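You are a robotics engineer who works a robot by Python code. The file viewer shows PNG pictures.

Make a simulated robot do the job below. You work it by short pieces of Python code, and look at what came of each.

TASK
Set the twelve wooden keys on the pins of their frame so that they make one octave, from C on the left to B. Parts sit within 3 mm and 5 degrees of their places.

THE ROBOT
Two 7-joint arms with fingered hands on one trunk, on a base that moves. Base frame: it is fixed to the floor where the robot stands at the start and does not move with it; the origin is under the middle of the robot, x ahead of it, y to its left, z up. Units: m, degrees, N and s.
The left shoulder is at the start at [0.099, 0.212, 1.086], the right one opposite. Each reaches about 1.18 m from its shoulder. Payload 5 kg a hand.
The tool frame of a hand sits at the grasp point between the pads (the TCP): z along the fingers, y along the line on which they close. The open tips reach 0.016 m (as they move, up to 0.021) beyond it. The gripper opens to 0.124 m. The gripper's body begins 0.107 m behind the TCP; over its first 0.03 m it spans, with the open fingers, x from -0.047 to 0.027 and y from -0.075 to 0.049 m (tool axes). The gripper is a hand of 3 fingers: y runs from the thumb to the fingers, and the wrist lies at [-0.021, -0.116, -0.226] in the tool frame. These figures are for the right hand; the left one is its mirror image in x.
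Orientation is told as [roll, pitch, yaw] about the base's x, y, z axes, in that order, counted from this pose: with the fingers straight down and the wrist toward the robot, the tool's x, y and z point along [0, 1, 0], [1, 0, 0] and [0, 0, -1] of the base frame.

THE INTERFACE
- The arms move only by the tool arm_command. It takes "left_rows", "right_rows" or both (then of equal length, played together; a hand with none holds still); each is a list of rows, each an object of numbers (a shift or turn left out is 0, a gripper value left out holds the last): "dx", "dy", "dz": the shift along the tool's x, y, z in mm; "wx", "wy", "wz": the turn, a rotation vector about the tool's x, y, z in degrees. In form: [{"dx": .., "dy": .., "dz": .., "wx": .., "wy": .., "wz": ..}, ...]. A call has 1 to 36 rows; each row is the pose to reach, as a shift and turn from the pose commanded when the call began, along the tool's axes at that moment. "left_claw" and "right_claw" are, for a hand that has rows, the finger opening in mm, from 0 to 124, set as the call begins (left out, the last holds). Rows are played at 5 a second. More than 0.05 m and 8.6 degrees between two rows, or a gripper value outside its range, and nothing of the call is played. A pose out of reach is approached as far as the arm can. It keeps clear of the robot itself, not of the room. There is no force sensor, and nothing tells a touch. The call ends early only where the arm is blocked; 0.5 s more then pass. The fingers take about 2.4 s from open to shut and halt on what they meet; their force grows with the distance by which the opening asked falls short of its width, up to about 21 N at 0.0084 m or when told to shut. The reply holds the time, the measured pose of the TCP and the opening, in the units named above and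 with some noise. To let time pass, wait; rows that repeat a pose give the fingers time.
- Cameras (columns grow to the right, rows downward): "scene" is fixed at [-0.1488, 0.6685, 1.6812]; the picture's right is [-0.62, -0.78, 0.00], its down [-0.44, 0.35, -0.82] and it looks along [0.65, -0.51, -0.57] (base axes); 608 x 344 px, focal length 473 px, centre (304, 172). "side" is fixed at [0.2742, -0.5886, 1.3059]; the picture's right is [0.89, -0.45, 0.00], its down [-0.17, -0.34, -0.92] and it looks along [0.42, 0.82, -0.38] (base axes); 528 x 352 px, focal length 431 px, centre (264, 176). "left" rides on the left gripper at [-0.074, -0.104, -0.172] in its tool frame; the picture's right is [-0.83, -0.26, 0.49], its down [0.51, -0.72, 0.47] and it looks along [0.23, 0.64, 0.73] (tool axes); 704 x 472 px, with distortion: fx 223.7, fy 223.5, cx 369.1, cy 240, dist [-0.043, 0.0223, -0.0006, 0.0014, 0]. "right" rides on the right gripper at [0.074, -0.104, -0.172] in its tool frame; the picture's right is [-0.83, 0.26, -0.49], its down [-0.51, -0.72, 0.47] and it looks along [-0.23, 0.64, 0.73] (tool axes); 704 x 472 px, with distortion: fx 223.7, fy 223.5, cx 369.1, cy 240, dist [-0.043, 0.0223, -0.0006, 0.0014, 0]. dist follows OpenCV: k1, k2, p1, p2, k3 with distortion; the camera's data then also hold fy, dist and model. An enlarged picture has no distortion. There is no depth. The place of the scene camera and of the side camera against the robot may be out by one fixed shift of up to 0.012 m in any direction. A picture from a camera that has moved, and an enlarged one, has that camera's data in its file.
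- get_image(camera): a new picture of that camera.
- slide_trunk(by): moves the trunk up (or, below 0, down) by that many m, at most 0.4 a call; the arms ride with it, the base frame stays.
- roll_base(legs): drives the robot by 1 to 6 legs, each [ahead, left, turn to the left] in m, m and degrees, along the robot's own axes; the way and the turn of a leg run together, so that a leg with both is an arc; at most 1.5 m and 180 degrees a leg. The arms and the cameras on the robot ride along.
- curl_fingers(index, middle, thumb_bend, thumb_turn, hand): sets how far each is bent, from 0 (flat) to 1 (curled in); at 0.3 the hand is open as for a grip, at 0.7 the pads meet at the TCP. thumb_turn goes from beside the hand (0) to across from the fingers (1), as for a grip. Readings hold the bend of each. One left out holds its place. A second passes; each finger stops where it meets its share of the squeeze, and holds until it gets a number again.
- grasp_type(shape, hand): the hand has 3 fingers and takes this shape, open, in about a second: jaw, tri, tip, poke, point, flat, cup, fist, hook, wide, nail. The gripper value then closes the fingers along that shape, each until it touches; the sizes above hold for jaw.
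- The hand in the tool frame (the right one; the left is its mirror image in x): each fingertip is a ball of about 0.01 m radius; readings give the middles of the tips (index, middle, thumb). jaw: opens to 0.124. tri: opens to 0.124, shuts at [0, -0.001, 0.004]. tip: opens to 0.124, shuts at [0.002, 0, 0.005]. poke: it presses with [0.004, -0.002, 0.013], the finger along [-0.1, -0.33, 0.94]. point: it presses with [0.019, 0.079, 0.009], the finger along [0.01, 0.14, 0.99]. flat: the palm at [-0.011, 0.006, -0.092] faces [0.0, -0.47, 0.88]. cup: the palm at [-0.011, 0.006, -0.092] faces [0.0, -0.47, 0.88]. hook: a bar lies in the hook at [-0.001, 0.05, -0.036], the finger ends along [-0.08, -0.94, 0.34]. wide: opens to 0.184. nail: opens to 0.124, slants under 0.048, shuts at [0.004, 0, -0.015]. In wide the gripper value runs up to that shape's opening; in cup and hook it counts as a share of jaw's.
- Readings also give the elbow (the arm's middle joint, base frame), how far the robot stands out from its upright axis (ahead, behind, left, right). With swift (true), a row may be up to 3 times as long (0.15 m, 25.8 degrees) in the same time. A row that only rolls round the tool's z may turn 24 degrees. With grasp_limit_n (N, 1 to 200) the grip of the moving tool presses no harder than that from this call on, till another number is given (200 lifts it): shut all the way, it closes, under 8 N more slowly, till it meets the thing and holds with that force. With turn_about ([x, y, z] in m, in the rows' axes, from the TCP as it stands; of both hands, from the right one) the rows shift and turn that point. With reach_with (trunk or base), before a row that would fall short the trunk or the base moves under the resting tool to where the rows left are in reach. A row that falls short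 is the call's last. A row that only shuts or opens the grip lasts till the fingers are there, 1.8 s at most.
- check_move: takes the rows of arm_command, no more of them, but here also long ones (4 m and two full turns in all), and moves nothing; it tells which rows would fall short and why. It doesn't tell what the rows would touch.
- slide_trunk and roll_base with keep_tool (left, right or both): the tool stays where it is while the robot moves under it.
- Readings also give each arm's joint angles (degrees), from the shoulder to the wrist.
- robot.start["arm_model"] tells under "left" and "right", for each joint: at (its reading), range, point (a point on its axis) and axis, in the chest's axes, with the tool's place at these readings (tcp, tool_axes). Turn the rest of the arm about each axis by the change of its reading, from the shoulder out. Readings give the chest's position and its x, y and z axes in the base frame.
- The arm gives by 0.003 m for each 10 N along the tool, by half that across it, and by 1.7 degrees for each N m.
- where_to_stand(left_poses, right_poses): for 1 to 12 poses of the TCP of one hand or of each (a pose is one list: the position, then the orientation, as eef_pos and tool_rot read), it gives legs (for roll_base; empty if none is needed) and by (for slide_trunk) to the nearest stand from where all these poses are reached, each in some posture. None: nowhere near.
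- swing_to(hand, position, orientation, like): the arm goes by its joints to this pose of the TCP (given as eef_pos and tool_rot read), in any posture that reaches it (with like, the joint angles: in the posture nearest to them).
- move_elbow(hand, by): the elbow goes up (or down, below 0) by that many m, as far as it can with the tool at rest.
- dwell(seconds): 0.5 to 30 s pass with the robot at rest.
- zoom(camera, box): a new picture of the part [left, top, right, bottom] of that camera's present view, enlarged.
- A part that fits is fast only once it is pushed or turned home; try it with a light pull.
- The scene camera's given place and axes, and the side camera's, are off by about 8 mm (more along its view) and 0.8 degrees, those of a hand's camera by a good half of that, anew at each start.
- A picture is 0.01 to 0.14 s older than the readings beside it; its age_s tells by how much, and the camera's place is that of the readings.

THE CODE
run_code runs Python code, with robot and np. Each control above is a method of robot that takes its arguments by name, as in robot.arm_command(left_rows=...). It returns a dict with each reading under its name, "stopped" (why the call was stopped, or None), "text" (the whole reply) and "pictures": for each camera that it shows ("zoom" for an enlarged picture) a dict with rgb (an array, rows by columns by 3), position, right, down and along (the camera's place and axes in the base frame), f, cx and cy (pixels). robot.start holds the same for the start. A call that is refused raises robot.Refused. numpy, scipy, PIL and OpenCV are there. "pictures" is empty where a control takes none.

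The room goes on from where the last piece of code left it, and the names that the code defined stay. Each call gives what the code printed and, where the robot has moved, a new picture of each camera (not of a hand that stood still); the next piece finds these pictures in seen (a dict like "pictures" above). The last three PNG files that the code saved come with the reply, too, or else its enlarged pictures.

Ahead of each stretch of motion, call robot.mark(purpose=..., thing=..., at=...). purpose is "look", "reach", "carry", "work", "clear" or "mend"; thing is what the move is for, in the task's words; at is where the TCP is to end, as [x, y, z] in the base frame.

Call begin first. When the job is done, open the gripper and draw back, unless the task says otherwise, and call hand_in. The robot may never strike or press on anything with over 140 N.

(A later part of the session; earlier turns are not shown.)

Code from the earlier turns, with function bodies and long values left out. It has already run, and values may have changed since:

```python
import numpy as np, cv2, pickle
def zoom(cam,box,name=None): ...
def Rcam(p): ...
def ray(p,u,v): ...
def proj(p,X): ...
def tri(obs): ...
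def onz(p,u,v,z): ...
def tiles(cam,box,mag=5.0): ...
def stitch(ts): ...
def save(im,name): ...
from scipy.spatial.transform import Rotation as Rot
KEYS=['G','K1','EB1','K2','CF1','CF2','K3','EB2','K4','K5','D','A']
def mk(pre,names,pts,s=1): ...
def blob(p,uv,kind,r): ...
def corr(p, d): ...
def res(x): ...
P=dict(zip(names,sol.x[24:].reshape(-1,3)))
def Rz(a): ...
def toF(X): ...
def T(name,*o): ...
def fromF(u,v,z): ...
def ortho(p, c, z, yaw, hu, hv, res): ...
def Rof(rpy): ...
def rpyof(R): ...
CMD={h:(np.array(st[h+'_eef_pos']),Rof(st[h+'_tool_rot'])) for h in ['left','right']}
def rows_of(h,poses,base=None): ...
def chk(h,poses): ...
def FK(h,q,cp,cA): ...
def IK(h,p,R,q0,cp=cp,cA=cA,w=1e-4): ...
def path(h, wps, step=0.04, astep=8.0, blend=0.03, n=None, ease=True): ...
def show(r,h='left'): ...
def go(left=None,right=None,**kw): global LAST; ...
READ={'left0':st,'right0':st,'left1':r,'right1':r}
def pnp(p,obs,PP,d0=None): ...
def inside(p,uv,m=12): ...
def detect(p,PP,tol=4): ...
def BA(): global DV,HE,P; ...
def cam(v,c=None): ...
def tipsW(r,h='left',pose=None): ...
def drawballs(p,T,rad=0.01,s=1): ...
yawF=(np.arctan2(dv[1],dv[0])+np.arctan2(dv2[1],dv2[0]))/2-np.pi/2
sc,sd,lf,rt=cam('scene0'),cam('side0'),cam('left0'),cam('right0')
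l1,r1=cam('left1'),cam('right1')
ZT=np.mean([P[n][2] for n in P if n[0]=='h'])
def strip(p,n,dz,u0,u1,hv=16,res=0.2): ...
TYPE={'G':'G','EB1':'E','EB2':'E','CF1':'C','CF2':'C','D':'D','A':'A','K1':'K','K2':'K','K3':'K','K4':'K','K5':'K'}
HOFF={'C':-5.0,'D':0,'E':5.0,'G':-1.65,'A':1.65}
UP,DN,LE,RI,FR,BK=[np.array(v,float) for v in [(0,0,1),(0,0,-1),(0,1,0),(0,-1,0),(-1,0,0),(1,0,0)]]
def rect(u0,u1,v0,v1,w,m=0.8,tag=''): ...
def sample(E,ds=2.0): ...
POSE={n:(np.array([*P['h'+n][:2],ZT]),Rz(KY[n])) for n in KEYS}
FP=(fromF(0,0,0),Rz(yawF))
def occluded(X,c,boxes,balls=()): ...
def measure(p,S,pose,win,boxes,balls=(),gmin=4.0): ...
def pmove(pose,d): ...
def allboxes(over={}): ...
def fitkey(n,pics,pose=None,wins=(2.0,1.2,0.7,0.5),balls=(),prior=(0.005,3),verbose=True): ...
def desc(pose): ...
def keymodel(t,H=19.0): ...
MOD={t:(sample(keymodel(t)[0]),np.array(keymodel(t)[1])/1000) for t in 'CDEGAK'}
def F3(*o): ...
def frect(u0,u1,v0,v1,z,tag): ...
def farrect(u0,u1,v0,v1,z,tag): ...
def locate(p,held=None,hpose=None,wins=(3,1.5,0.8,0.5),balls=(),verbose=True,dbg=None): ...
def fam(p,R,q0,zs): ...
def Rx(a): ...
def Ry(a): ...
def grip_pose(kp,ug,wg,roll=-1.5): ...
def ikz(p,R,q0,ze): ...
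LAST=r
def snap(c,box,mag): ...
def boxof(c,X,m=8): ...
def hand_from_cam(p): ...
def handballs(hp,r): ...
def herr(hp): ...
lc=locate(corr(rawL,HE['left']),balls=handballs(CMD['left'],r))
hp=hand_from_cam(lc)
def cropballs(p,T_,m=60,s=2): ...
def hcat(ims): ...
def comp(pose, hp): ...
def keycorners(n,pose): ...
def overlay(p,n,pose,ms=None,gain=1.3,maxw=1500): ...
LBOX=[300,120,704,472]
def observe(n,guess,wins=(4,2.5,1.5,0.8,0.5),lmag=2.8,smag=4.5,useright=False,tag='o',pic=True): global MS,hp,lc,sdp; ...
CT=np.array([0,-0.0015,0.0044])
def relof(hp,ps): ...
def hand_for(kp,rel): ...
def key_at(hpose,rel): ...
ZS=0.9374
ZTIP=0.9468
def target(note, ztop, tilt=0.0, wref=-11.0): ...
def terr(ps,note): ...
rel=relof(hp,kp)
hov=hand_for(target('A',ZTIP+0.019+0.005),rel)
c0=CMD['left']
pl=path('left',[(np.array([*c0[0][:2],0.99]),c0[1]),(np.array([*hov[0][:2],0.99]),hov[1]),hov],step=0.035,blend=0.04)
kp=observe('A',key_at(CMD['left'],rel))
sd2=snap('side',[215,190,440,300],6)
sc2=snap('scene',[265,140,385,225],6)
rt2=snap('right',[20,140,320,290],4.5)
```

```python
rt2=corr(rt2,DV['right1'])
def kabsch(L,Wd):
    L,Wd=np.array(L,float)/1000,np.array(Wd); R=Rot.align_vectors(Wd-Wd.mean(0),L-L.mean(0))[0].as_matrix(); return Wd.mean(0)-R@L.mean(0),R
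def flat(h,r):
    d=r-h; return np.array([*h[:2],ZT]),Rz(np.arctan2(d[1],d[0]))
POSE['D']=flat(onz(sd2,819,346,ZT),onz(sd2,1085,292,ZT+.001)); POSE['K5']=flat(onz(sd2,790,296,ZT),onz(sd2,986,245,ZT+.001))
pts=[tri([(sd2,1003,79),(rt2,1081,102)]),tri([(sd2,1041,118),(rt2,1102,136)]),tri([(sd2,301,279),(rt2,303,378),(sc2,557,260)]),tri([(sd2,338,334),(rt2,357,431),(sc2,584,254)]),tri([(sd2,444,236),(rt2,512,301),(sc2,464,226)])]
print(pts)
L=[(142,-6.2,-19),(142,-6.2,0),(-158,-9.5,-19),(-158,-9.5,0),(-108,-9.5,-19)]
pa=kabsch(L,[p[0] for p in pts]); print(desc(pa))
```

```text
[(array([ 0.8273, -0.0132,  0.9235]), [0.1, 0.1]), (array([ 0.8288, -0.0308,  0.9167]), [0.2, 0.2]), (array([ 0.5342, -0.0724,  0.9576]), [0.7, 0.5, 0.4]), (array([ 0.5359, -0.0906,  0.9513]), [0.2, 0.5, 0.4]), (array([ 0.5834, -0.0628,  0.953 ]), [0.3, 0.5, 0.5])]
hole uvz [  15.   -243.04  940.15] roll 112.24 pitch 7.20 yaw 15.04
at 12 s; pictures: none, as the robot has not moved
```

```python
L=[(142,6.2,-19),(142,6.2,0),(-158,12.8,-19),(-158,12.8,0),(-108,12.8,-19)]
POSE['A']=kabsch(L,[p[0] for p in pts]); print(desc(POSE['A']))
def settle(n,ps):
    e=Rot.from_matrix(ps[1]).as_euler('xyz'); return (np.array([*ps[0][:2],ZT]),Rz(e[2]))
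for n in ['D','K5','K4','EB2']:
    ps,_,_=fitkey(n,[sd2,sc2,lc,rt2],wins=(2.5,1.5,.8,.5)); print('  ',desc(ps)); POSE[n]=settle(n,ps)
rt2=locate(rt2); lc=locate(lc,balls=handballs(hp,LAST))
ps,ms,_=fitkey('A',[sd2,sc2,lc,rt2],wins=(2,1.2,.8,.5)); print(desc(ps)); POSE['A']=ps
print(herr(hand_from_cam(lc)))
def inkey(p,u,v,pose,w):
    o,d=ray(p,u,v); o=(o-pose[0])@pose[1]; d=d@pose[1]; return (o+d*(w/1000-o[2])/d[2])*1000
print('slot',[inkey(sc2,u,v,ps,-19).round(1) for u,v in[(497,255),(515,260),(515,273),(497,267)]])
def faceview(p,pose,u0,u1,hv,res=0.05):
    U,V=np.meshgrid(np.arange(u0,u1,res),np.arange(-hv,hv,res)); X=np.stack([U,V,np.full(U.shape,-19.)],-1).reshape(-1,3)/1000@pose[1].T+pose[0]
    q=proj(p,X).reshape(*U.shape,2).astype(np.float32); return cv2.remap(p['rgb'],q[...,0],q[...,1],cv2.INTER_CUBIC)
lz=locate(snap('left',[350,120,490,250],6),balls=handballs(hp,LAST),wins=(1.5,.8,.5))
for k in ['position','right','down','along']: lz[k]=lc[k]
save(np.hstack([faceview(lz,ps,-148,-118,13),faceview(lz,ps,-15,15,13)]),'under.png')
```

```text
hole uvz [  11.77 -237.47  924.34] roll 110.59 pitch 5.38 yaw 14.33
D n/med px [(413, 0.24), (301, 0.13), (150, 0.62), (403, 1.09)]
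   hole uvz [  10.25 -282.63  909.9 ] roll 0.15 pitch -0.00 yaw -4.98
K5 n/med px [(199, 0.32), (181, 0.18), (75, 0.71), (283, 0.73)]
   hole uvz [  18.13 -256.32  910.01] roll 0.75 pitch 0.04 yaw -0.28
K4 n/med px [(194, 0.36), (92, 0.48), (107, 0.64), (213, 0.32)]
   hole uvz [  37.53 -219.03  909.91] roll 0.48 pitch 0.08 yaw 1.94
EB2 n/med px [(98, 0.23), (366, 0.07), (300, 0.19), (227, 0.08)]
   hole uvz [ -14.56 -192.79  910.08] roll 0.03 pitch -0.11 yaw 0.06
locate n 1684 tips 6 med 0.24 moved mm [ 2.17 -3.37 -0.97] deg [0.34 0.23 0.14]
locate n 1285 tips 22 med 0.26 moved mm [ 0.55 -0.7   1.13] deg [ 0.27  0.18 -0.05]
A n/med px [(412, 0.23), (198, 0.05), (132, 0.49), (381, 0.43)]
hole uvz [  11.35 -236.96  924.44] roll 114.28 pitch 5.38 yaw 14.18
hand-cmd mm [ 0.02 -0.23 -0.4 ] deg [ 0.24 -0.04  0.21]
slot [array([-127.8,    4.3,  -19. ]), array([-137.3,    5. ,  -19. ]), array([-138.8,   -0.6,  -19. ]), array([-129.2,   -0.8,  -19. ])]
locate n 563 tips 1 med 0.13 moved mm [-0.88  1.81  0.92] deg [0.12 0.07 0.16]
at 12 s; pictures: under.png
```

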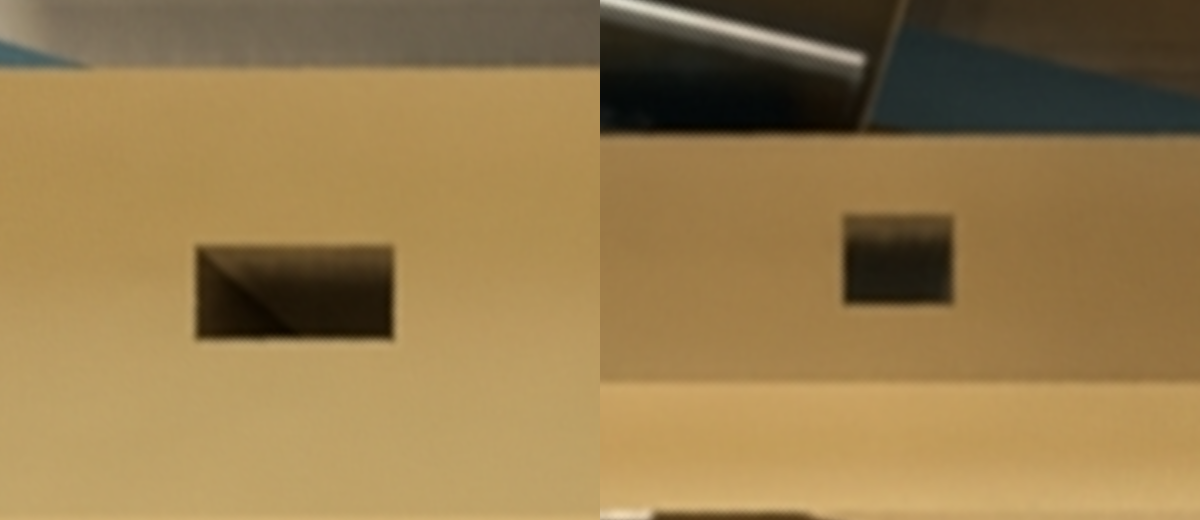

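```python
hp1=hand_from_cam(l1); s1h,c1h=cam('side1h'),cam('scene1h')
def TT(name,*o):
    X,e=tri(o); print(name,((X-hp1[0])@hp1[1]*1000).round(1),e)
TT('thumb IP',(c1h,237,279),(s1h,147,247),(l1,143,760))
TT('index DIP',(c1h,400,254),(s1h,226,319),(l1,100,437))
TT('index PIP',(c1h,421,186),(s1h,233,231))
print(READ['left1']['left_fingertips'])
def planeview(p,hp_,x,res=0.12):
    Yy,Zz=np.meshgrid(np.arange(-70,70,res),np.arange(-70,25,res)); X=np.stack([np.full(Yy.shape,x),Yy,Zz],-1).reshape(-1,3)/1000@hp_[1].T+hp_[0]
    q=proj(p,X).reshape(*Yy.shape,2).astype(np.float32); im=np.clip(cv2.remap(p['rgb'],q[...,0],q[...,1],cv2.INTER_CUBIC)*2.,0,255).astype(np.uint8)
    for y in range(-70,70,10): cv2.line(im,(int((y+70)/res),0),(int((y+70)/res),im.shape[0]),(0,255,255) if y==0 else (120,120,120),1)
    for z in range(-70,25,10): cv2.line(im,(0,int((z+70)/res)),(im.shape[1],int((z+70)/res)),(0,255,255) if z==0 else (120,120,120),1)
    return im
# the right hand, seen by the left camera, and the left hand by the scene camera
save(planeview(c1h,hp1,-5),'prof.png')
# frame base plate
print('plate',F3((lf,1168,1683),(l1,1247,783),(sc,741,679)),F3((rt,285,1987),(l1,776,291)))
zoom('side',[0,0,20,20]);
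```

```text
thumb IP [-11.4 -38.4 -18.2] [0.3, 0.1, 0.3]
index DIP [-19.1  32.8 -10. ] [0.4, 0.1, 0.4]
index PIP [-22.8  42.3 -40.3] [0.1, 0.1]
[[-0.0085, 0.0228, 0.0053], [0.0151, 0.0234, 0.0048], [-0.0007, -0.0244, 0.0038]]
plate [-164.5   15.3  897.9] [-165.2 -166.3  897. ]
at 12 s; pictures: prof.png
```

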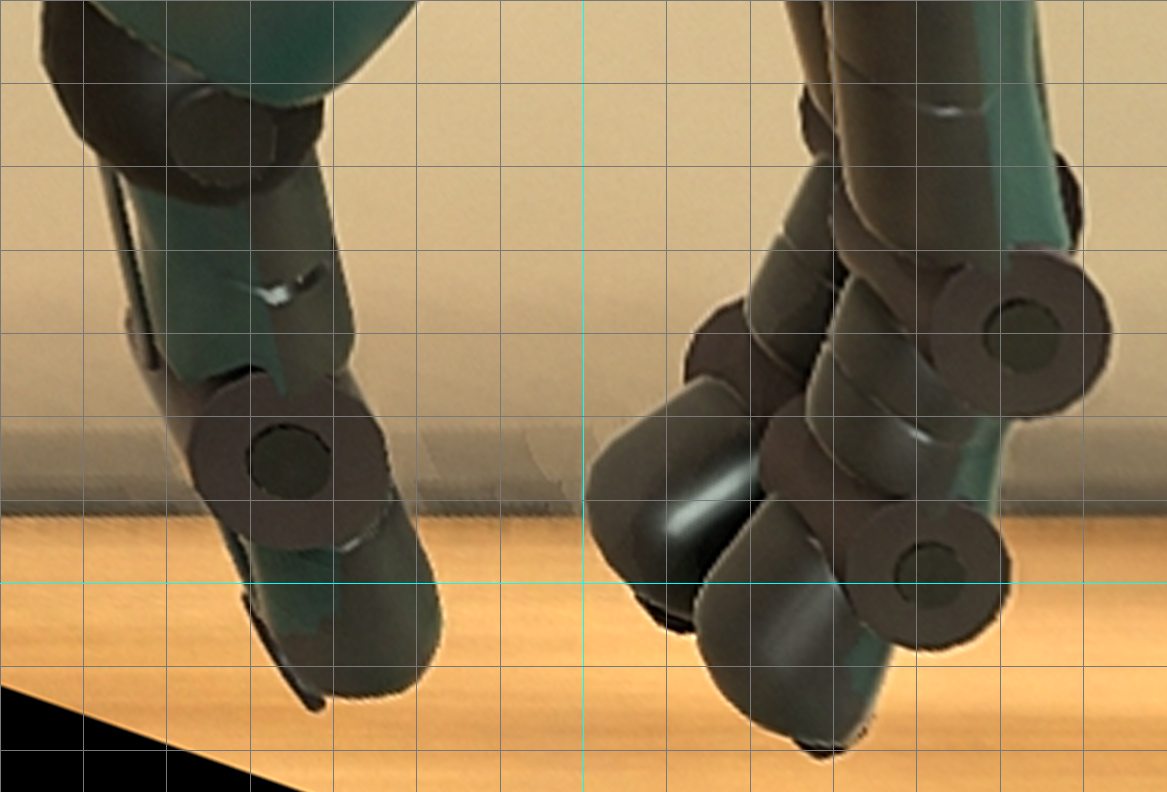

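```python
FBOX=np.array([((-5.5,-163,896),(23,11.5,916)),((114.8,-163,896),(139,11.5,916)),((-147,-163,896),(-66.5,11.5,906)),((-165,-166.5,891),(143,15.3,899)),((116,-161.7,916),(138,10.4,918.4)),((-146,-161.7,906),(-68,10.4,908.4))])/1000
def fingers(op,h='left'):
    # spheres (tool frame, mm): centre, radius, finger index
    o=op/2; ang=np.radians(33+(28-op)*0.3); out=[]
    for k,(x,s,y0,z,rad,L) in enumerate([(-8.6,1,8.8,5.1,10,18.3),(15.3,1,9.0,4.8,10,18.3),(-1.2,-1,10.3,3.9,10.6,26)]):
        b=np.array([x,s*(o+y0),z]); a=np.array([0,-s*np.sin(ang),np.cos(ang)]); n=np.array([0,s*np.cos(ang),np.sin(ang)])
        for t in np.linspace(0,L,5): out.append((b-a*t,rad if t<L*0.3 else rad-0.5,k))
        for dx in(-4,0,4):
            for t in(-3,2,7.5): out.append((b+n*9.7+a*t+[dx,0,0],1.2,k))
        a2=np.array([0,-s*np.sin(ang*0.55),np.cos(ang*0.55)])
        for t in (8,16,24,32): out.append((b-a*L-a2*t,11,k))
    C=np.array([c for c,_,_ in out]); 
    if h=='right': C[:,0]*=-1
    return C/1000,np.array([r for _,r,_ in out])/1000,np.array([k for _,_,k in out])
def boxdist(X,pose,Bs):
    o=(X-pose[0])@pose[1]; d=[]
    for lo_,hi_ in Bs:
        q=np.maximum(lo_-o,o-hi_); d.append(np.linalg.norm(np.maximum(q,0),axis=1)+np.minimum(q.max(1),0))
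    return np.min(d,0)
def clearance(hpose,op,skip=(),h='left',lim=6):
    C,rad,k=fingers(op,h); X=C@hpose[1].T+hpose[0]; res={}
    ds={n:boxdist(X,POSE[n],MOD[TYPE[n]][1]) for n in KEYS if n not in skip}
    ds['frame']=boxdist(X,FP,FBOX); ds['mat']=X[:,2]-0.8909
    ds['pins']=np.min([np.linalg.norm(np.c_[X[:,:2]-P[n][:2],np.maximum(X[:,2]-P[n][2],0)],axis=1)-0.0018 for n in P if n[0] in 'bf'],0)
    for n,d in ds.items():
        v=[round(float((d-rad)[k==j].min()*1000),1) for j in range(3)]
        if min(v)<lim: res[n]=v
    return res
def gripAside(ug,vg,off=0):
    kp_=POSE['A']; R=kp_[1]@Rx(-90+off)@np.diag([1.,-1,-1]); return kp_[0]+kp_[1]@np.array([ug,vg,-9.5])/1000-R@CT,R
for ug in(-5,0,5,10,15,20,30):
    for vg in (0,1.5):
        g=gripAside(ug,vg,-1.5); print(ug,vg,rpyof(g[1]).round(1),clearance(g,25),)
```

```text
-5 0 [ -5.8  22.7 -81.4] {'K4': [16.8, 12.7, 4.2], 'K5': [-2.7, -1.7, 33.8], 'A': [1.5, 3.5, 1.2]}
-5 1.5 [ -5.8  22.7 -81.4] {'K4': [17.4, 13.8, 5.3], 'K5': [-1.9, -0.7, 33.8], 'A': [1.5, 3.5, 1.2]}
0 0 [ -5.8  22.7 -81.4] {'K4': [15.8, 11.6, 4.1], 'K5': [-2.1, -0.8, 36.3], 'A': [2.0, 3.5, 1.2]}
0 1.5 [ -5.8  22.7 -81.4] {'K4': [16.4, 12.6, 5.2], 'K5': [-1.8, -0.8, 36.4], 'A': [2.0, 3.5, 1.2]}
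5 0 [ -5.8  22.7 -81.4] {'K4': [14.9, 10.4, 4.4], 'K5': [-1.4, -0.7, 39.1], 'A': [3.3, 3.5, 1.2]}
5 1.5 [ -5.8  22.7 -81.4] {'K4': [15.5, 11.5, 5.4], 'K5': [-1.4, -0.2, 39.3], 'A': [3.3, 3.5, 1.2]}
10 0 [ -5.8  22.7 -81.4] {'K5': [-1.8, -0.8, 39.9], 'A': [3.3, 3.5, 1.2]}
10 1.5 [ -5.8  22.7 -81.4] {'K5': [-0.5, 0.2, 40.2], 'A': [3.3, 3.5, 1.2]}
15 0 [ -5.8  22.7 -81.4] {'K5': [-1.8, -0.9, 40.8], 'A': [3.3, 3.5, 1.2]}
15 1.5 [ -5.8  22.7 -81.4] {'K5': [-1.0, 0.2, 41.0], 'A': [3.3, 3.5, 1.2]}
20 0 [ -5.8  22.7 -81.4] {'K5': [-1.5, 0.2, 41.6], 'A': [3.3, 3.5, 1.2]}
20 1.5 [ -5.8  22.7 -81.4] {'K5': [-1.0, 0.3, 41.8], 'A': [3.3, 3.5, 1.2]}
30 0 [ -5.8  22.7 -81.4] {'K4': [9.8, 4.7, 16.1], 'K5': [-0.9, 1.7, 43.4], 'A': [3.3, 3.5, 1.2]}
30 1.5 [ -5.8  22.7 -81.4] {'K4': [10.9, 5.7, 17.2], 'K5': [0.4, 2.1, 43.5], 'A': [3.3, 3.5, 1.2]}
at 12 s; pictures: none, as the robot has not moved
```

```python
for ug in(0,5,10):
  for off in(-5,-8,-11):
    for vg in (0,1):
        g=gripAside(ug,vg,off); tk=((fingers(19)[0][[0,18,36]]@g[1].T+g[0])-POSE['A'][0])@POSE['A'][1]*1000
        print(ug,off,vg,rpyof(g[1]).round(1),{k:v for k,v in clearance(g,26).items()},tk[:,1].round(1))
print(CMD['left'][0],LAST['left_joint angles'])
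```

```text
0 -5 0 [ -5.7  19.2 -81. ] {'K4': [16.7, 12.9, 3.5], 'K5': [-2.5, -1.2, 36.7], 'A': [2.4, 3.9, 1.7]} [ 1.   1.3 -1.1]
0 -5 1 [ -5.7  19.2 -81. ] {'K4': [17.1, 13.6, 4.2], 'K5': [-1.9, -0.5, 36.7], 'A': [2.4, 3.9, 1.7]} [ 2.   2.3 -0.1]
0 -8 0 [ -5.6  16.2 -80.7] {'K4': [17.1, 13.7, 2.7], 'K5': [-1.7, -0.2, 36.7], 'A': [2.3, 3.8, 1.6]} [ 2.1  2.4 -2.1]
0 -8 1 [ -5.6  16.2 -80.7] {'K4': [17.5, 14.4, 3.3], 'K5': [-0.8, 0.5, 36.7], 'A': [2.3, 3.8, 1.6]} [ 3.1  3.4 -1.1]
0 -11 0 [ -5.5  13.2 -80.4] {'K4': [17.4, 14.5, 2.0], 'K5': [-0.5, -0.1, 36.6], 'A': [2.2, 3.6, 1.4]} [ 3.1  3.4 -3. ]
0 -11 1 [ -5.5  13.2 -80.4] {'K4': [17.8, 15.3, 2.5], 'K5': [0.4, -0.4, 36.6], 'A': [2.2, 3.6, 1.4]} [ 4.1  4.4 -2. ]
5 -5 0 [ -5.7  19.2 -81. ] {'K4': [15.9, 11.7, 3.9], 'K5': [-2.6, -1.1, 39.3], 'A': [3.8, 3.9, 1.7]} [ 1.   1.3 -1.1]
5 -5 1 [ -5.7  19.2 -81. ] {'K4': [16.3, 12.5, 4.5], 'K5': [-2.0, -0.4, 39.5], 'A': [3.8, 3.9, 1.7]} [ 2.   2.3 -0.1]
5 -8 0 [ -5.6  16.2 -80.7] {'K4': [16.3, 12.6, 3.2], 'K5': [-1.8, -0.2, 39.1], 'A': [3.7, 3.8, 1.6]} [ 2.1  2.4 -2.1]
5 -8 1 [ -5.6  16.2 -80.7] {'K4': [16.7, 13.3, 3.7], 'K5': [-1.2, 0.5, 39.2], 'A': [3.7, 3.8, 1.6]} [ 3.1  3.4 -1.1]
5 -11 0 [ -5.5  13.2 -80.4] {'K4': [16.6, 13.3, 2.4], 'K5': [-0.9, 0.9, 38.8], 'A': [3.5, 3.6, 1.4]} [ 3.1  3.4 -3. ]
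5 -11 1 [ -5.5  13.2 -80.4] {'K4': [17.0, 14.1, 3.0], 'K5': [-0.0, 0.8, 38.9], 'A': [3.5, 3.6, 1.4]} [ 4.1  4.4 -2. ]
10 -5 0 [ -5.7  19.2 -81. ] {'K4': [15.8, 10.6, 5.7], 'K5': [-1.4, 0.1, 40.2], 'A': [3.8, 3.9, 1.7]} [ 1.   1.3 -1.1]
10 -5 1 [ -5.7  19.2 -81. ] {'K5': [-1.7, -0.2, 40.3], 'A': [3.8, 3.9, 1.7]} [ 2.   2.3 -0.1]
10 -8 0 [ -5.6  16.2 -80.7] {'K4': [16.3, 11.4, 5.1], 'K5': [-1.9, -0.2, 40.0], 'A': [3.7, 3.8, 1.6]} [ 2.1  2.4 -2.1]
10 -8 1 [ -5.6  16.2 -80.7] {'K4': [16.7, 12.1, 5.6], 'K5': [-1.3, 0.6, 40.1], 'A': [3.7, 3.8, 1.6]} [ 3.1  3.4 -1.1]
10 -11 0 [ -5.5  13.2 -80.4] {'K4': [16.7, 12.2, 4.5], 'K5': [-1.3, 0.9, 39.7], 'A': [3.5, 3.6, 1.4]} [ 3.1  3.4 -3. ]
10 -11 1 [ -5.5  13.2 -80.4] {'K4': [17.1, 13.0, 4.9], 'K5': [-0.5, 1.6, 39.8], 'A': [3.5, 3.6, 1.4]} [ 4.1  4.4 -2. ]
[0.7298 0.0529 0.9715] [128.0, 41.9, -79.9, 96.2, 116.7, -71.0, -40.2]
at 12 s; pictures: none, as the robot has not moved
```

```python
for ug in(22,26,30,35,40,46):
  for off,vg in((-1.5,0),(-1.5,1),(-5,0.5),(-8,0.5)):
        g=gripAside(ug,vg,off); tk=((fingers(19)[0][[0,18,36]]@g[1].T+g[0])-POSE['A'][0])@POSE['A'][1]*1000
        print(ug,off,vg,{k:v for k,v in clearance(g,25,skip=['A']).items()},tk[:,1].round(1))
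```

```text
22 -1.5 0 {'K5': [-1.0, 0.7, 41.9]} [-0.2  0.1  0. ]
22 -1.5 1 {'K5': [-1.3, 0.4, 42.1]} [0.8 1.1 1. ]
22 -5 0.5 {'K5': [-0.6, 0.9, 41.8]} [ 1.5  1.8 -0.6]
22 -8 0.5 {'K5': [0.4, 2.1, 41.6]} [ 2.6  2.9 -1.6]
26 -1.5 0 {'K4': [10.8, 5.6, 16.2], 'K5': [-0.6, 1.2, 42.6]} [-0.2  0.1  0. ]
26 -1.5 1 {'K5': [-0.4, 1.3, 42.7]} [0.8 1.1 1. ]
26 -5 0.5 {'K5': [-0.6, 1.2, 42.5]} [ 1.5  1.8 -0.6]
26 -8 0.5 {'K5': [0.4, 2.1, 42.4]} [ 2.6  2.9 -1.6]
30 -1.5 0 {'K4': [9.8, 4.7, 16.1], 'K5': [-0.9, 1.7, 43.4]} [-0.2  0.1  0. ]
30 -1.5 1 {'K4': [10.5, 5.4, 16.8], 'K5': [-0.1, 2.0, 43.4]} [0.8 1.1 1. ]
30 -5 0.5 {'K5': [-0.2, 1.9, 43.3]} [ 1.5  1.8 -0.6]
30 -8 0.5 {'K5': [0.4, 2.3, 43.1]} [ 2.6  2.9 -1.6]
35 -1.5 0 {'K4': [8.7, 3.5, 16.2], 'K5': [-0.8, 2.0, 44.3]} [-0.2  0.1  0. ]
35 -1.5 1 {'K4': [9.4, 4.2, 16.8], 'K5': [-0.2, 2.6, 44.3]} [0.8 1.1 1. ]
35 -5 0.5 {'K4': [10.0, 4.8, 15.6], 'K5': [0.8, 2.9, 44.2]} [ 1.5  1.8 -0.6]
35 -8 0.5 {'K4': [10.8, 5.6, 14.9], 'K5': [0.6, 2.9, 44.0]} [ 2.6  2.9 -1.6]
40 -1.5 0 {'K4': [7.5, 2.4, 16.2], 'K5': [-0.5, 2.4, 45.2]} [-0.2  0.1  0. ]
40 -1.5 1 {'K4': [8.2, 3.1, 16.9], 'K5': [-0.2, 2.9, 45.2]} [0.8 1.1 1. ]
40 -5 0.5 {'K4': [8.8, 3.7, 15.7], 'K5': [0.8, 3.8, 45.1]} [ 1.5  1.8 -0.6]
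40 -8 0.5 {'K4': [9.7, 4.5, 15.0], 'K5': [1.5, 3.8, 45.0]} [ 2.6  2.9 -1.6]
46 -1.5 0 {'K4': [6.2, 1.0, 16.4], 'K5': [0.8, 2.8, 46.3]} [-0.2  0.1  0. ]
46 -1.5 1 {'K4': [6.8, 1.7, 17.0], 'K5': [0.6, 3.4, 46.3]} [0.8 1.1 1. ]
46 -5 0.5 {'K4': [7.5, 2.3, 15.9], 'K5': [0.8, 4.4, 46.3]} [ 1.5  1.8 -0.6]
46 -8 0.5 {'K4': [8.3, 3.1, 15.2], 'K5': [2.0, 5.1, 46.2]} [ 2.6  2.9 -1.6]
at 12 s; pictures: none, as the robot has not moved
```

```python
g=gripAside(22,0.7,-6.5); pre=(g[0]-g[1][:,2]*0.035,g[1]); print(g[0],clearance(g,26),clearance(pre,26))
pl=path('left',[(np.array([0.715,0.0,0.985]),CMD['left'][1]@Rot.from_rotvec(0.4*Rot.from_matrix(CMD['left'][1].T@g[1]).as_rotvec()).as_matrix()),pre],step=0.025,astep=6)
print(len(pl),[min([99]+[min(v) for v in clearance(p_,26,lim=99).values()]) for p_ in pl]); print(chk('left',pl)['text'])
robot.mark(purpose='mend',thing='wooden key A',at=g[0].round(4).tolist())
r=go(left=pl,left_claw=26)
def lochand(mag=2.8,held=None,hpose=None):
    global lc,hp
    lc=locate(snap('left',LBOX,mag),held,hpose,balls=handballs(CMD['left'],LAST)); hp=hand_from_cam(lc); print(herr(hp)); return hp
lochand()
```

```text
[ 0.7102 -0.0456  0.9306] {'K5': [-0.3, 1.4, 42.2], 'A': [3.7, 3.9, 1.6]} {}
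7 [20.6, 22.2, 21.5, 21.4, 19.6, 20.8, 21.1]
every row is in reach
left fingertips at the last pose, as now bent (base frame): [[0.708, -0.062, 0.958], [0.731, -0.055, 0.957], [0.715, -0.049, 0.963]]
t 13.5 stop None | pos [0.7152, -0.055, 0.9632] rot [-5.7, 18.0, -80.9] w 0.0268
  err mm [-0.1  0.5 -0.6] deg [ 0.28  0.1  -0.01] elbow [0.5406, 0.3785, 1.1698] q [136.7, 24.8, -89.7, 90.5, 109.0, -77.4, -12.9]
  tips [[-8.9, 22.2, 4.7], [16.0, 22.1, 3.9], [-0.2, -22.8, 3.0]] chest [0.083, -0.0005, 1.0979] base [0.0037, 0.0035, 0.2]
locate n 734 tips 8 med 0.25 moved mm [ 1.    1.09 -0.53] deg [-0.15  0.12  0.06]
hand-cmd mm [ 0.37 -0.13 -1.  ] deg [ 0.17  0.16 -0.14]
at 13 s; pictures: scene, left, side, 190_zoom.png, 191_zoom.png, 192_zoom.png
```

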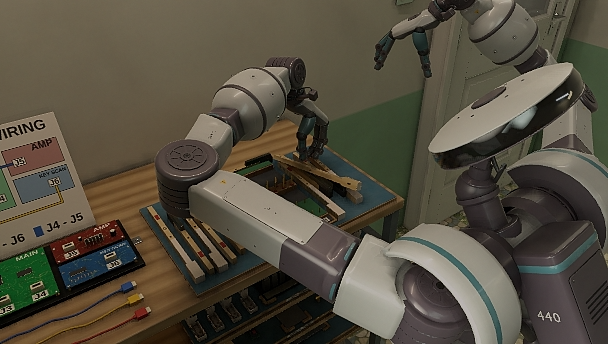

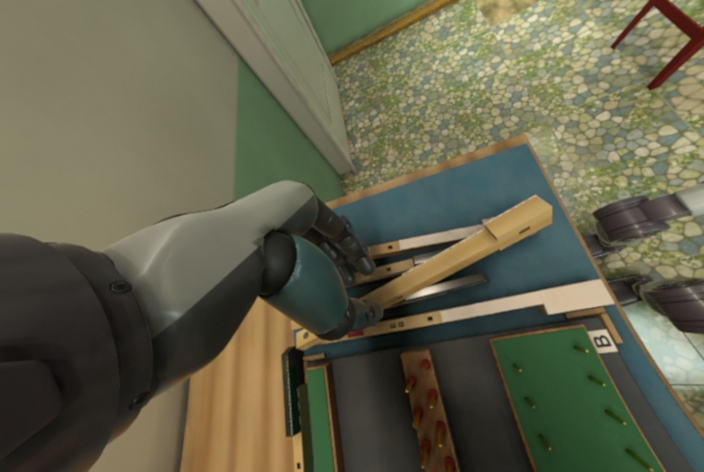

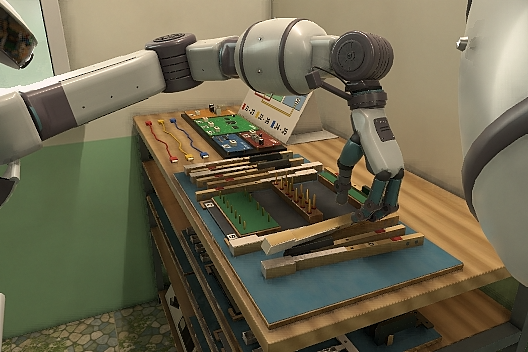

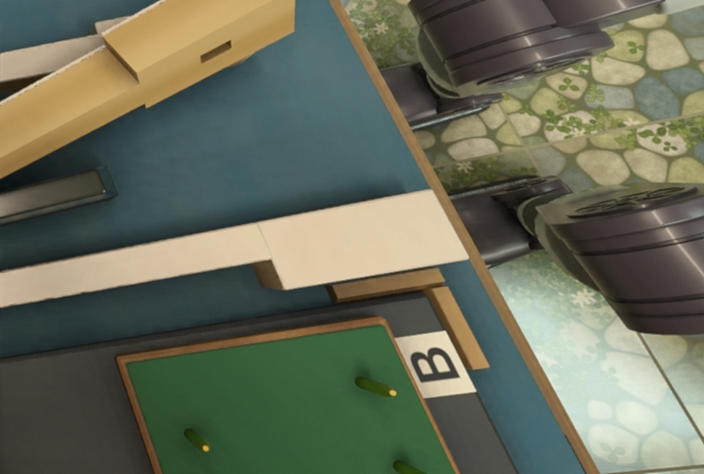

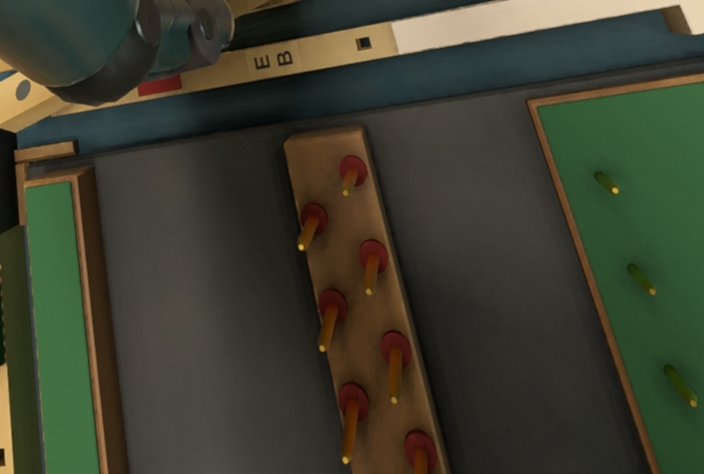

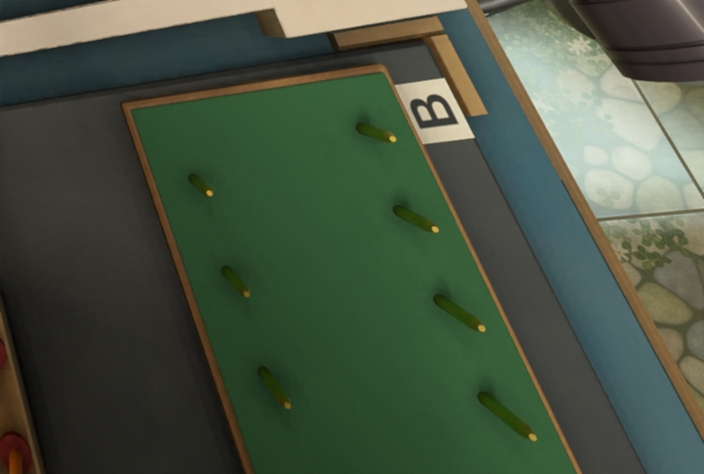

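```python
gc=comp(g,hp)
go(left=path('left',[gc],step=0.015))
r=go(left=[gc],left_claw=0,grasp_limit_n=200)
kp=observe('A',POSE['A'])
```

```text
t 14.6 stop None | pos [0.7104, -0.0438, 0.9324] rot [-5.6, 18.0, -81.0] w 0.0268
  err mm [0.6 1.6 0.8] deg [ 0.47  0.17 -0.28] elbow [0.5391, 0.3916, 1.153] q [135.5, 26.5, -91.2, 92.9, 107.8, -75.1, -12.9]
  tips [[-8.9, 22.2, 4.7], [16.0, 22.1, 3.9], [-0.2, -22.8, 3.0]] chest [0.0829, 0.0013, 1.0956] base [0.0037, 0.0035, 0.2]
t 15.7 stop None | pos [0.7106, -0.0437, 0.9322] rot [-5.7, 18.0, -81.0] w 0.0165
  err mm [0.8 1.7 0.6] deg [ 0.45  0.26 -0.25] elbow [0.5391, 0.3916, 1.153] q [135.5, 26.5, -91.2, 92.9, 107.8, -75.1, -12.9]
  tips [[-8.6, 17.6, 5.0], [15.0, 17.0, 3.7], [-0.6, -17.7, 3.3]] chest [0.083, 0.0014, 1.0956] base [0.0037, 0.0035, 0.2]
locate n 401 tips 9 med 0.2 moved mm [-1.38  2.32 -1.27] deg [-0.13 -0.19 -0.01]
hand-cmd mm [ 0.91  0.26 -0.31] deg [ 0.22 -0.07 -0.36]
A n/med px [(94, 0.07), (195, 0.09)]
  KEY hole uvz [   6.15 -238.52  925.18] roll 112.28 pitch 5.24 yaw 13.91
  in hand [-28.01   8.58   6.35] [94.48  0.09 -0.07]
  tips in key [[19.4, 2.1, 8.9], [43.0, 3.4, 8.1], [27.4, 1.0, -26.5]]
at 16 s; pictures: scene, left, side, o_l.png, o_s.png
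```

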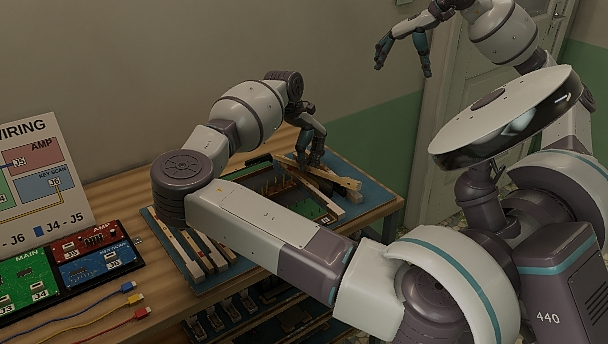

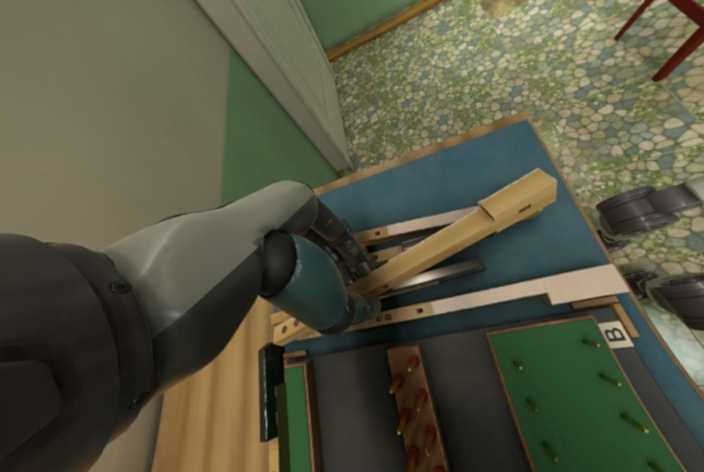

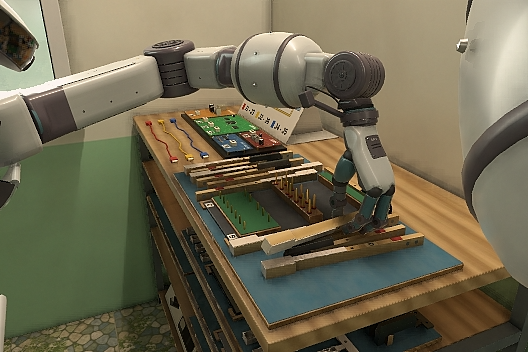

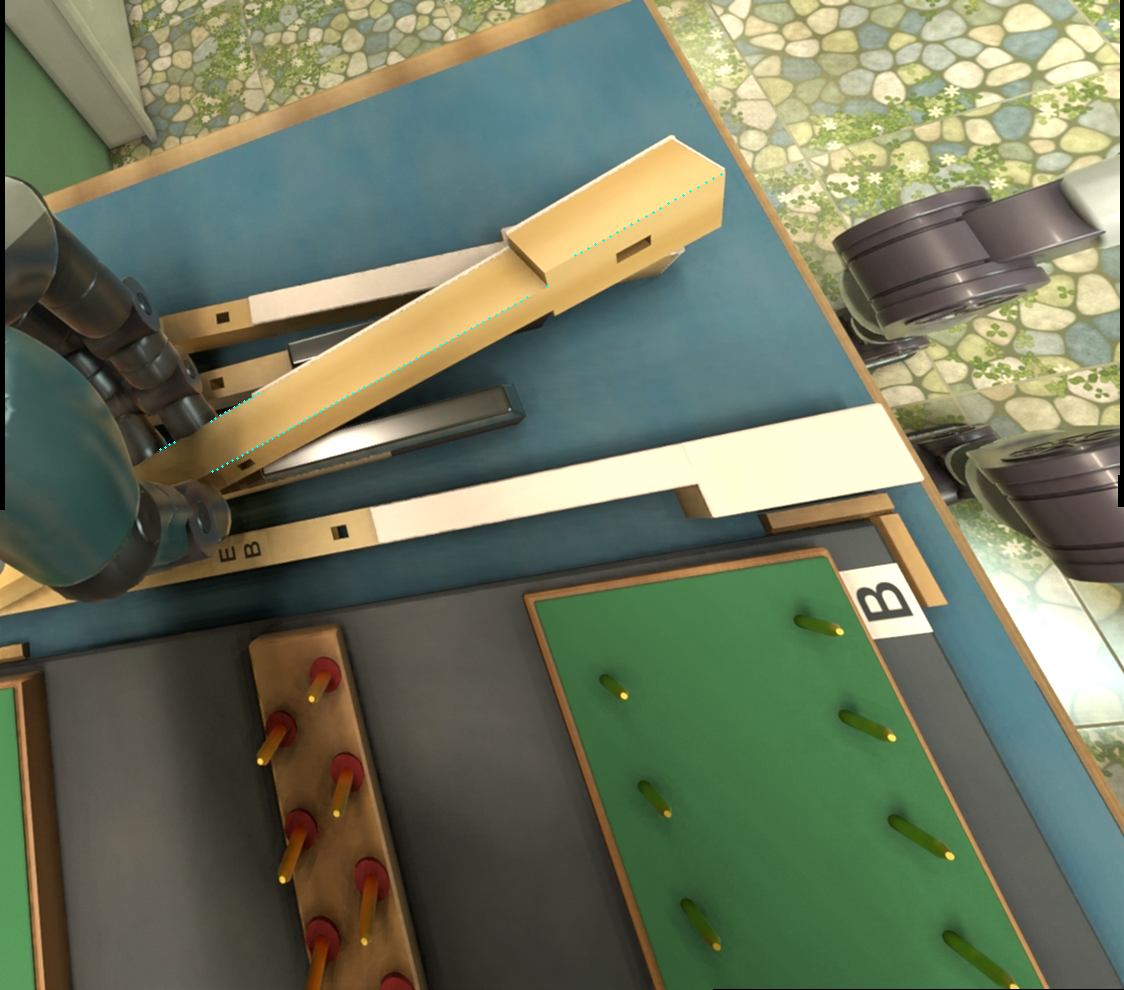

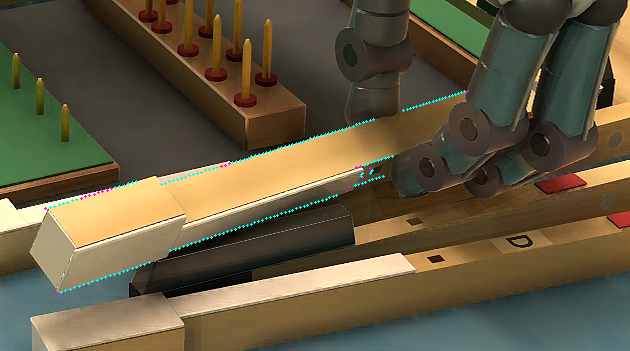

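```python
_km=keymodel
def keymodel2(t,H=19.0):
    E,B=_km(t)
    under=lambda u0,u1,v0,v1:[(a,b,[DN],'under') for a,b,_,_ in rect(u0,u1,v0,v1,-H,0.9)]
    E+=under(-2.7,2.7,-2.2,2.2)
    if t!='K':
        c=HOFF[t]; E+=under(-138,-128,c-2.3,c+2.3)
        for s,n in((1,LE),(-1,RI)):
            if abs(c+s*11.2)>7.5: E.append(((-108,c+s*11.15,-1),(-108,c+s*11.15,-H+1),[n,BK],'hv'))
            E.append(((-158.4,c+s*11.15,-2),(-158.4,c+s*11.15,-H+1),[n],'hv'))
        E.append(((-159.4,c-10,1.6),(-159.4,c+10,1.6),[BK],'hfront'))
        E.append(((-12,-5,1.7),(-12,5,1.7),[FR],'iend'))
    return E,B
MOD={t:(sample(keymodel2(t)[0],1.5),np.array(keymodel2(t)[1])/1000) for t in 'CDEGAK'}
bl=handballs(hp,LAST); kp,_,_=fitkey('A',[lc,sdp],pose=(kp[0]+kp[1][:,0]*0.005,kp[1]),wins=(1.5,1,.6,.5),balls=bl); print(desc(kp))
def prel(hp,ps):
    rel=relof(hp,ps); print('  in hand',(rel[0]*1000).round(2),Rot.from_matrix(np.diag([1.,-1,-1])@rel[1]).as_euler('xyz',degrees=True).round(2)); return rel
rel=prel(hp,kp)
c0=CMD['left']
r=go(left=path('left',[(c0[0]+[0,0,0.015],c0[1])],step=0.006))
kp=observe('A',key_at(CMD['left'],rel),wins=(6,4,2.5,1.5,.8,.5))
```

```text
A n/med px [(172, 0.07), (286, 0.09)]
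hole uvz [  11.79 -237.15  924.69] roll 112.11 pitch 5.24 yaw 13.93
  in hand [-22.18   8.6    6.32] [94.31  0.1  -0.06]
t 17.0 stop None | pos [0.7092, -0.0454, 0.9465] rot [-5.3, 17.4, -80.4] w 0.0154
  err mm [-0.6  0.  -0.1] deg [-0.08 -0.21  0.23] elbow [0.5348, 0.3954, 1.1592] q [136.2, 26.7, -90.4, 93.0, 108.0, -75.7, -12.2]
  tips [[-8.9, 16.5, 5.2], [15.7, 17.6, 4.8], [-1.0, -17.2, 3.0]] chest [0.0829, 0.0013, 1.0956] base [0.0037, 0.0035, 0.2]
locate n 537 tips 8 med 0.22 moved mm [-0.82  0.58 -1.23] deg [-0.21 -0.15  0.05]
hand-cmd mm [ 0.63  0.18 -0.99] deg [-0.24 -0.34  0.14]
A n/med px [(174, 0.07), (281, 0.1)]
  KEY hole uvz [  11.61 -237.85  938.79] roll 112.24 pitch 4.78 yaw 15.50
  in hand [-22.31   9.     6.4 ] [94.87  0.13  1.1 ]
  tips in key [[13.3, 1.9, 7.6], [37.8, 2.5, 9.1], [21.8, 1.2, -26.0]]
at 17 s; pictures: scene, left, side, o_l.png, o_s.png
```

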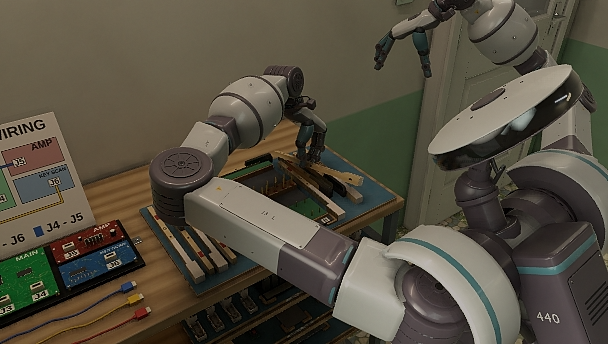

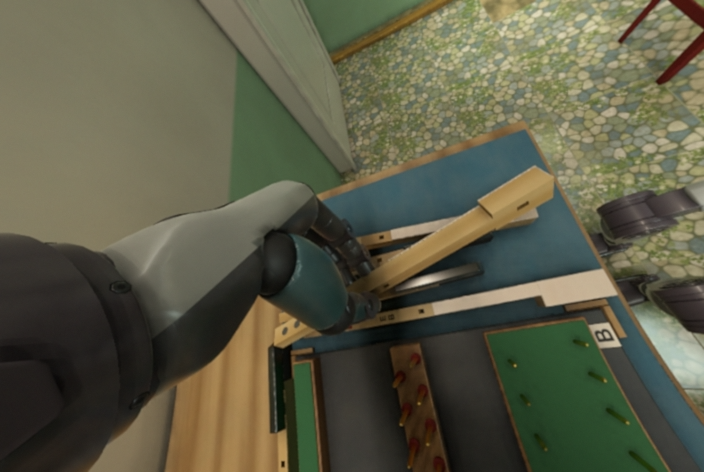

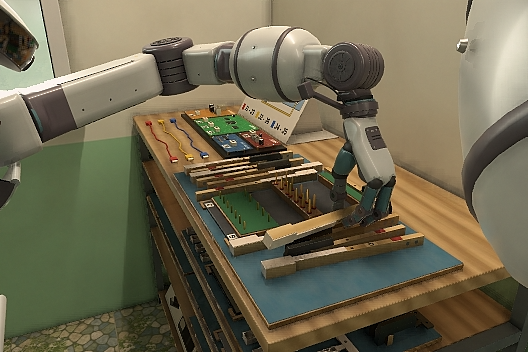

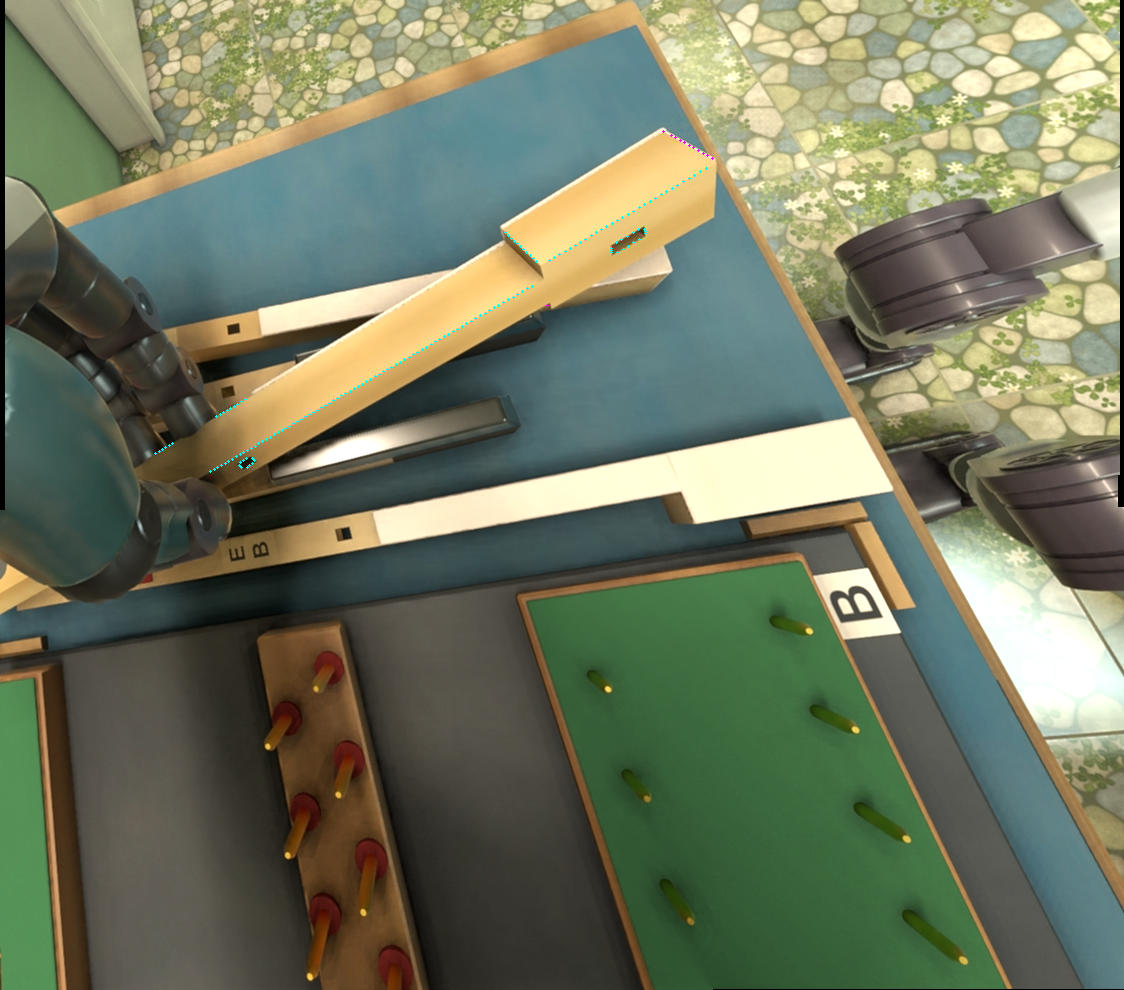

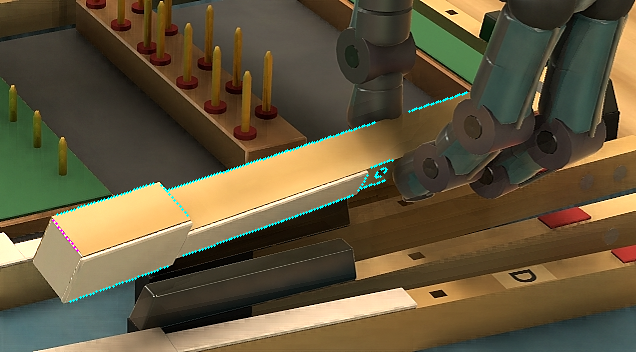

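```python
r=robot.dwell(seconds=2); LAST=r; show(r)
kp=observe('A',kp,wins=(4,2.5,1.5,.8,.5),pic=False); save(np.zeros((8,8,3),np.uint8),'x.png')
```

```text
t 19.0 stop None | pos [0.7093, -0.0453, 0.9464] rot [-5.3, 17.4, -80.4] w 0.0145
  err mm [-0.5  0.1 -0.2] deg [-0.08 -0.21  0.23] elbow [0.5348, 0.3954, 1.1592] q [136.2, 26.7, -90.4, 93.0, 108.0, -75.7, -12.2]
  tips [[-9.3, 15.5, 5.6], [15.7, 17.6, 4.8], [-0.4, -16.7, 3.2]] chest [0.083, 0.0013, 1.0956] base [0.0037, 0.0035, 0.2]
locate n 565 tips 12 med 0.2 moved mm [-0.3  -1.   -0.72] deg [0.17 0.02 0.1 ]
hand-cmd mm [ 0.64  0.05 -0.95] deg [ 0.14 -0.17  0.2 ]
A n/med px [(174, 0.06), (278, 0.1)]
  KEY hole uvz [  11.48 -237.34  939.01] roll 111.80 pitch 5.21 yaw 14.68
  in hand [-22.29   8.33   6.43] [94.08  0.21  0.11]
  tips in key [[13.0, 1.4, 7.1], [38.0, 2.4, 9.2], [21.9, 1.5, -25.2]]
at 19 s; pictures: scene, side, x.png
```

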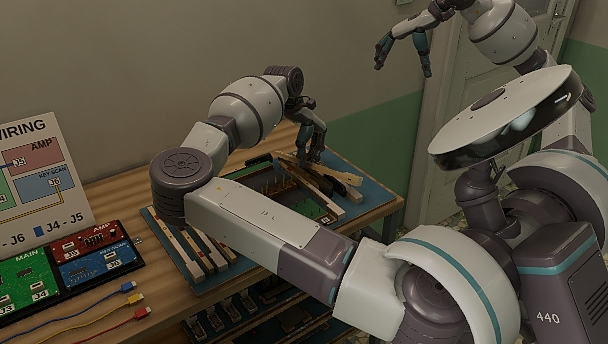

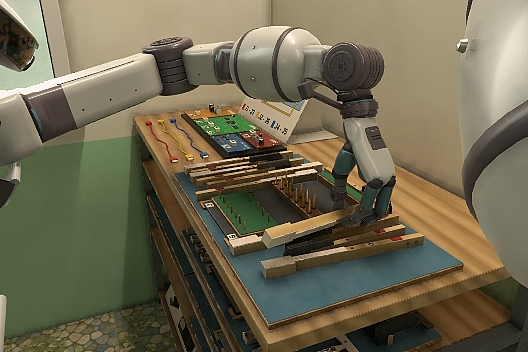

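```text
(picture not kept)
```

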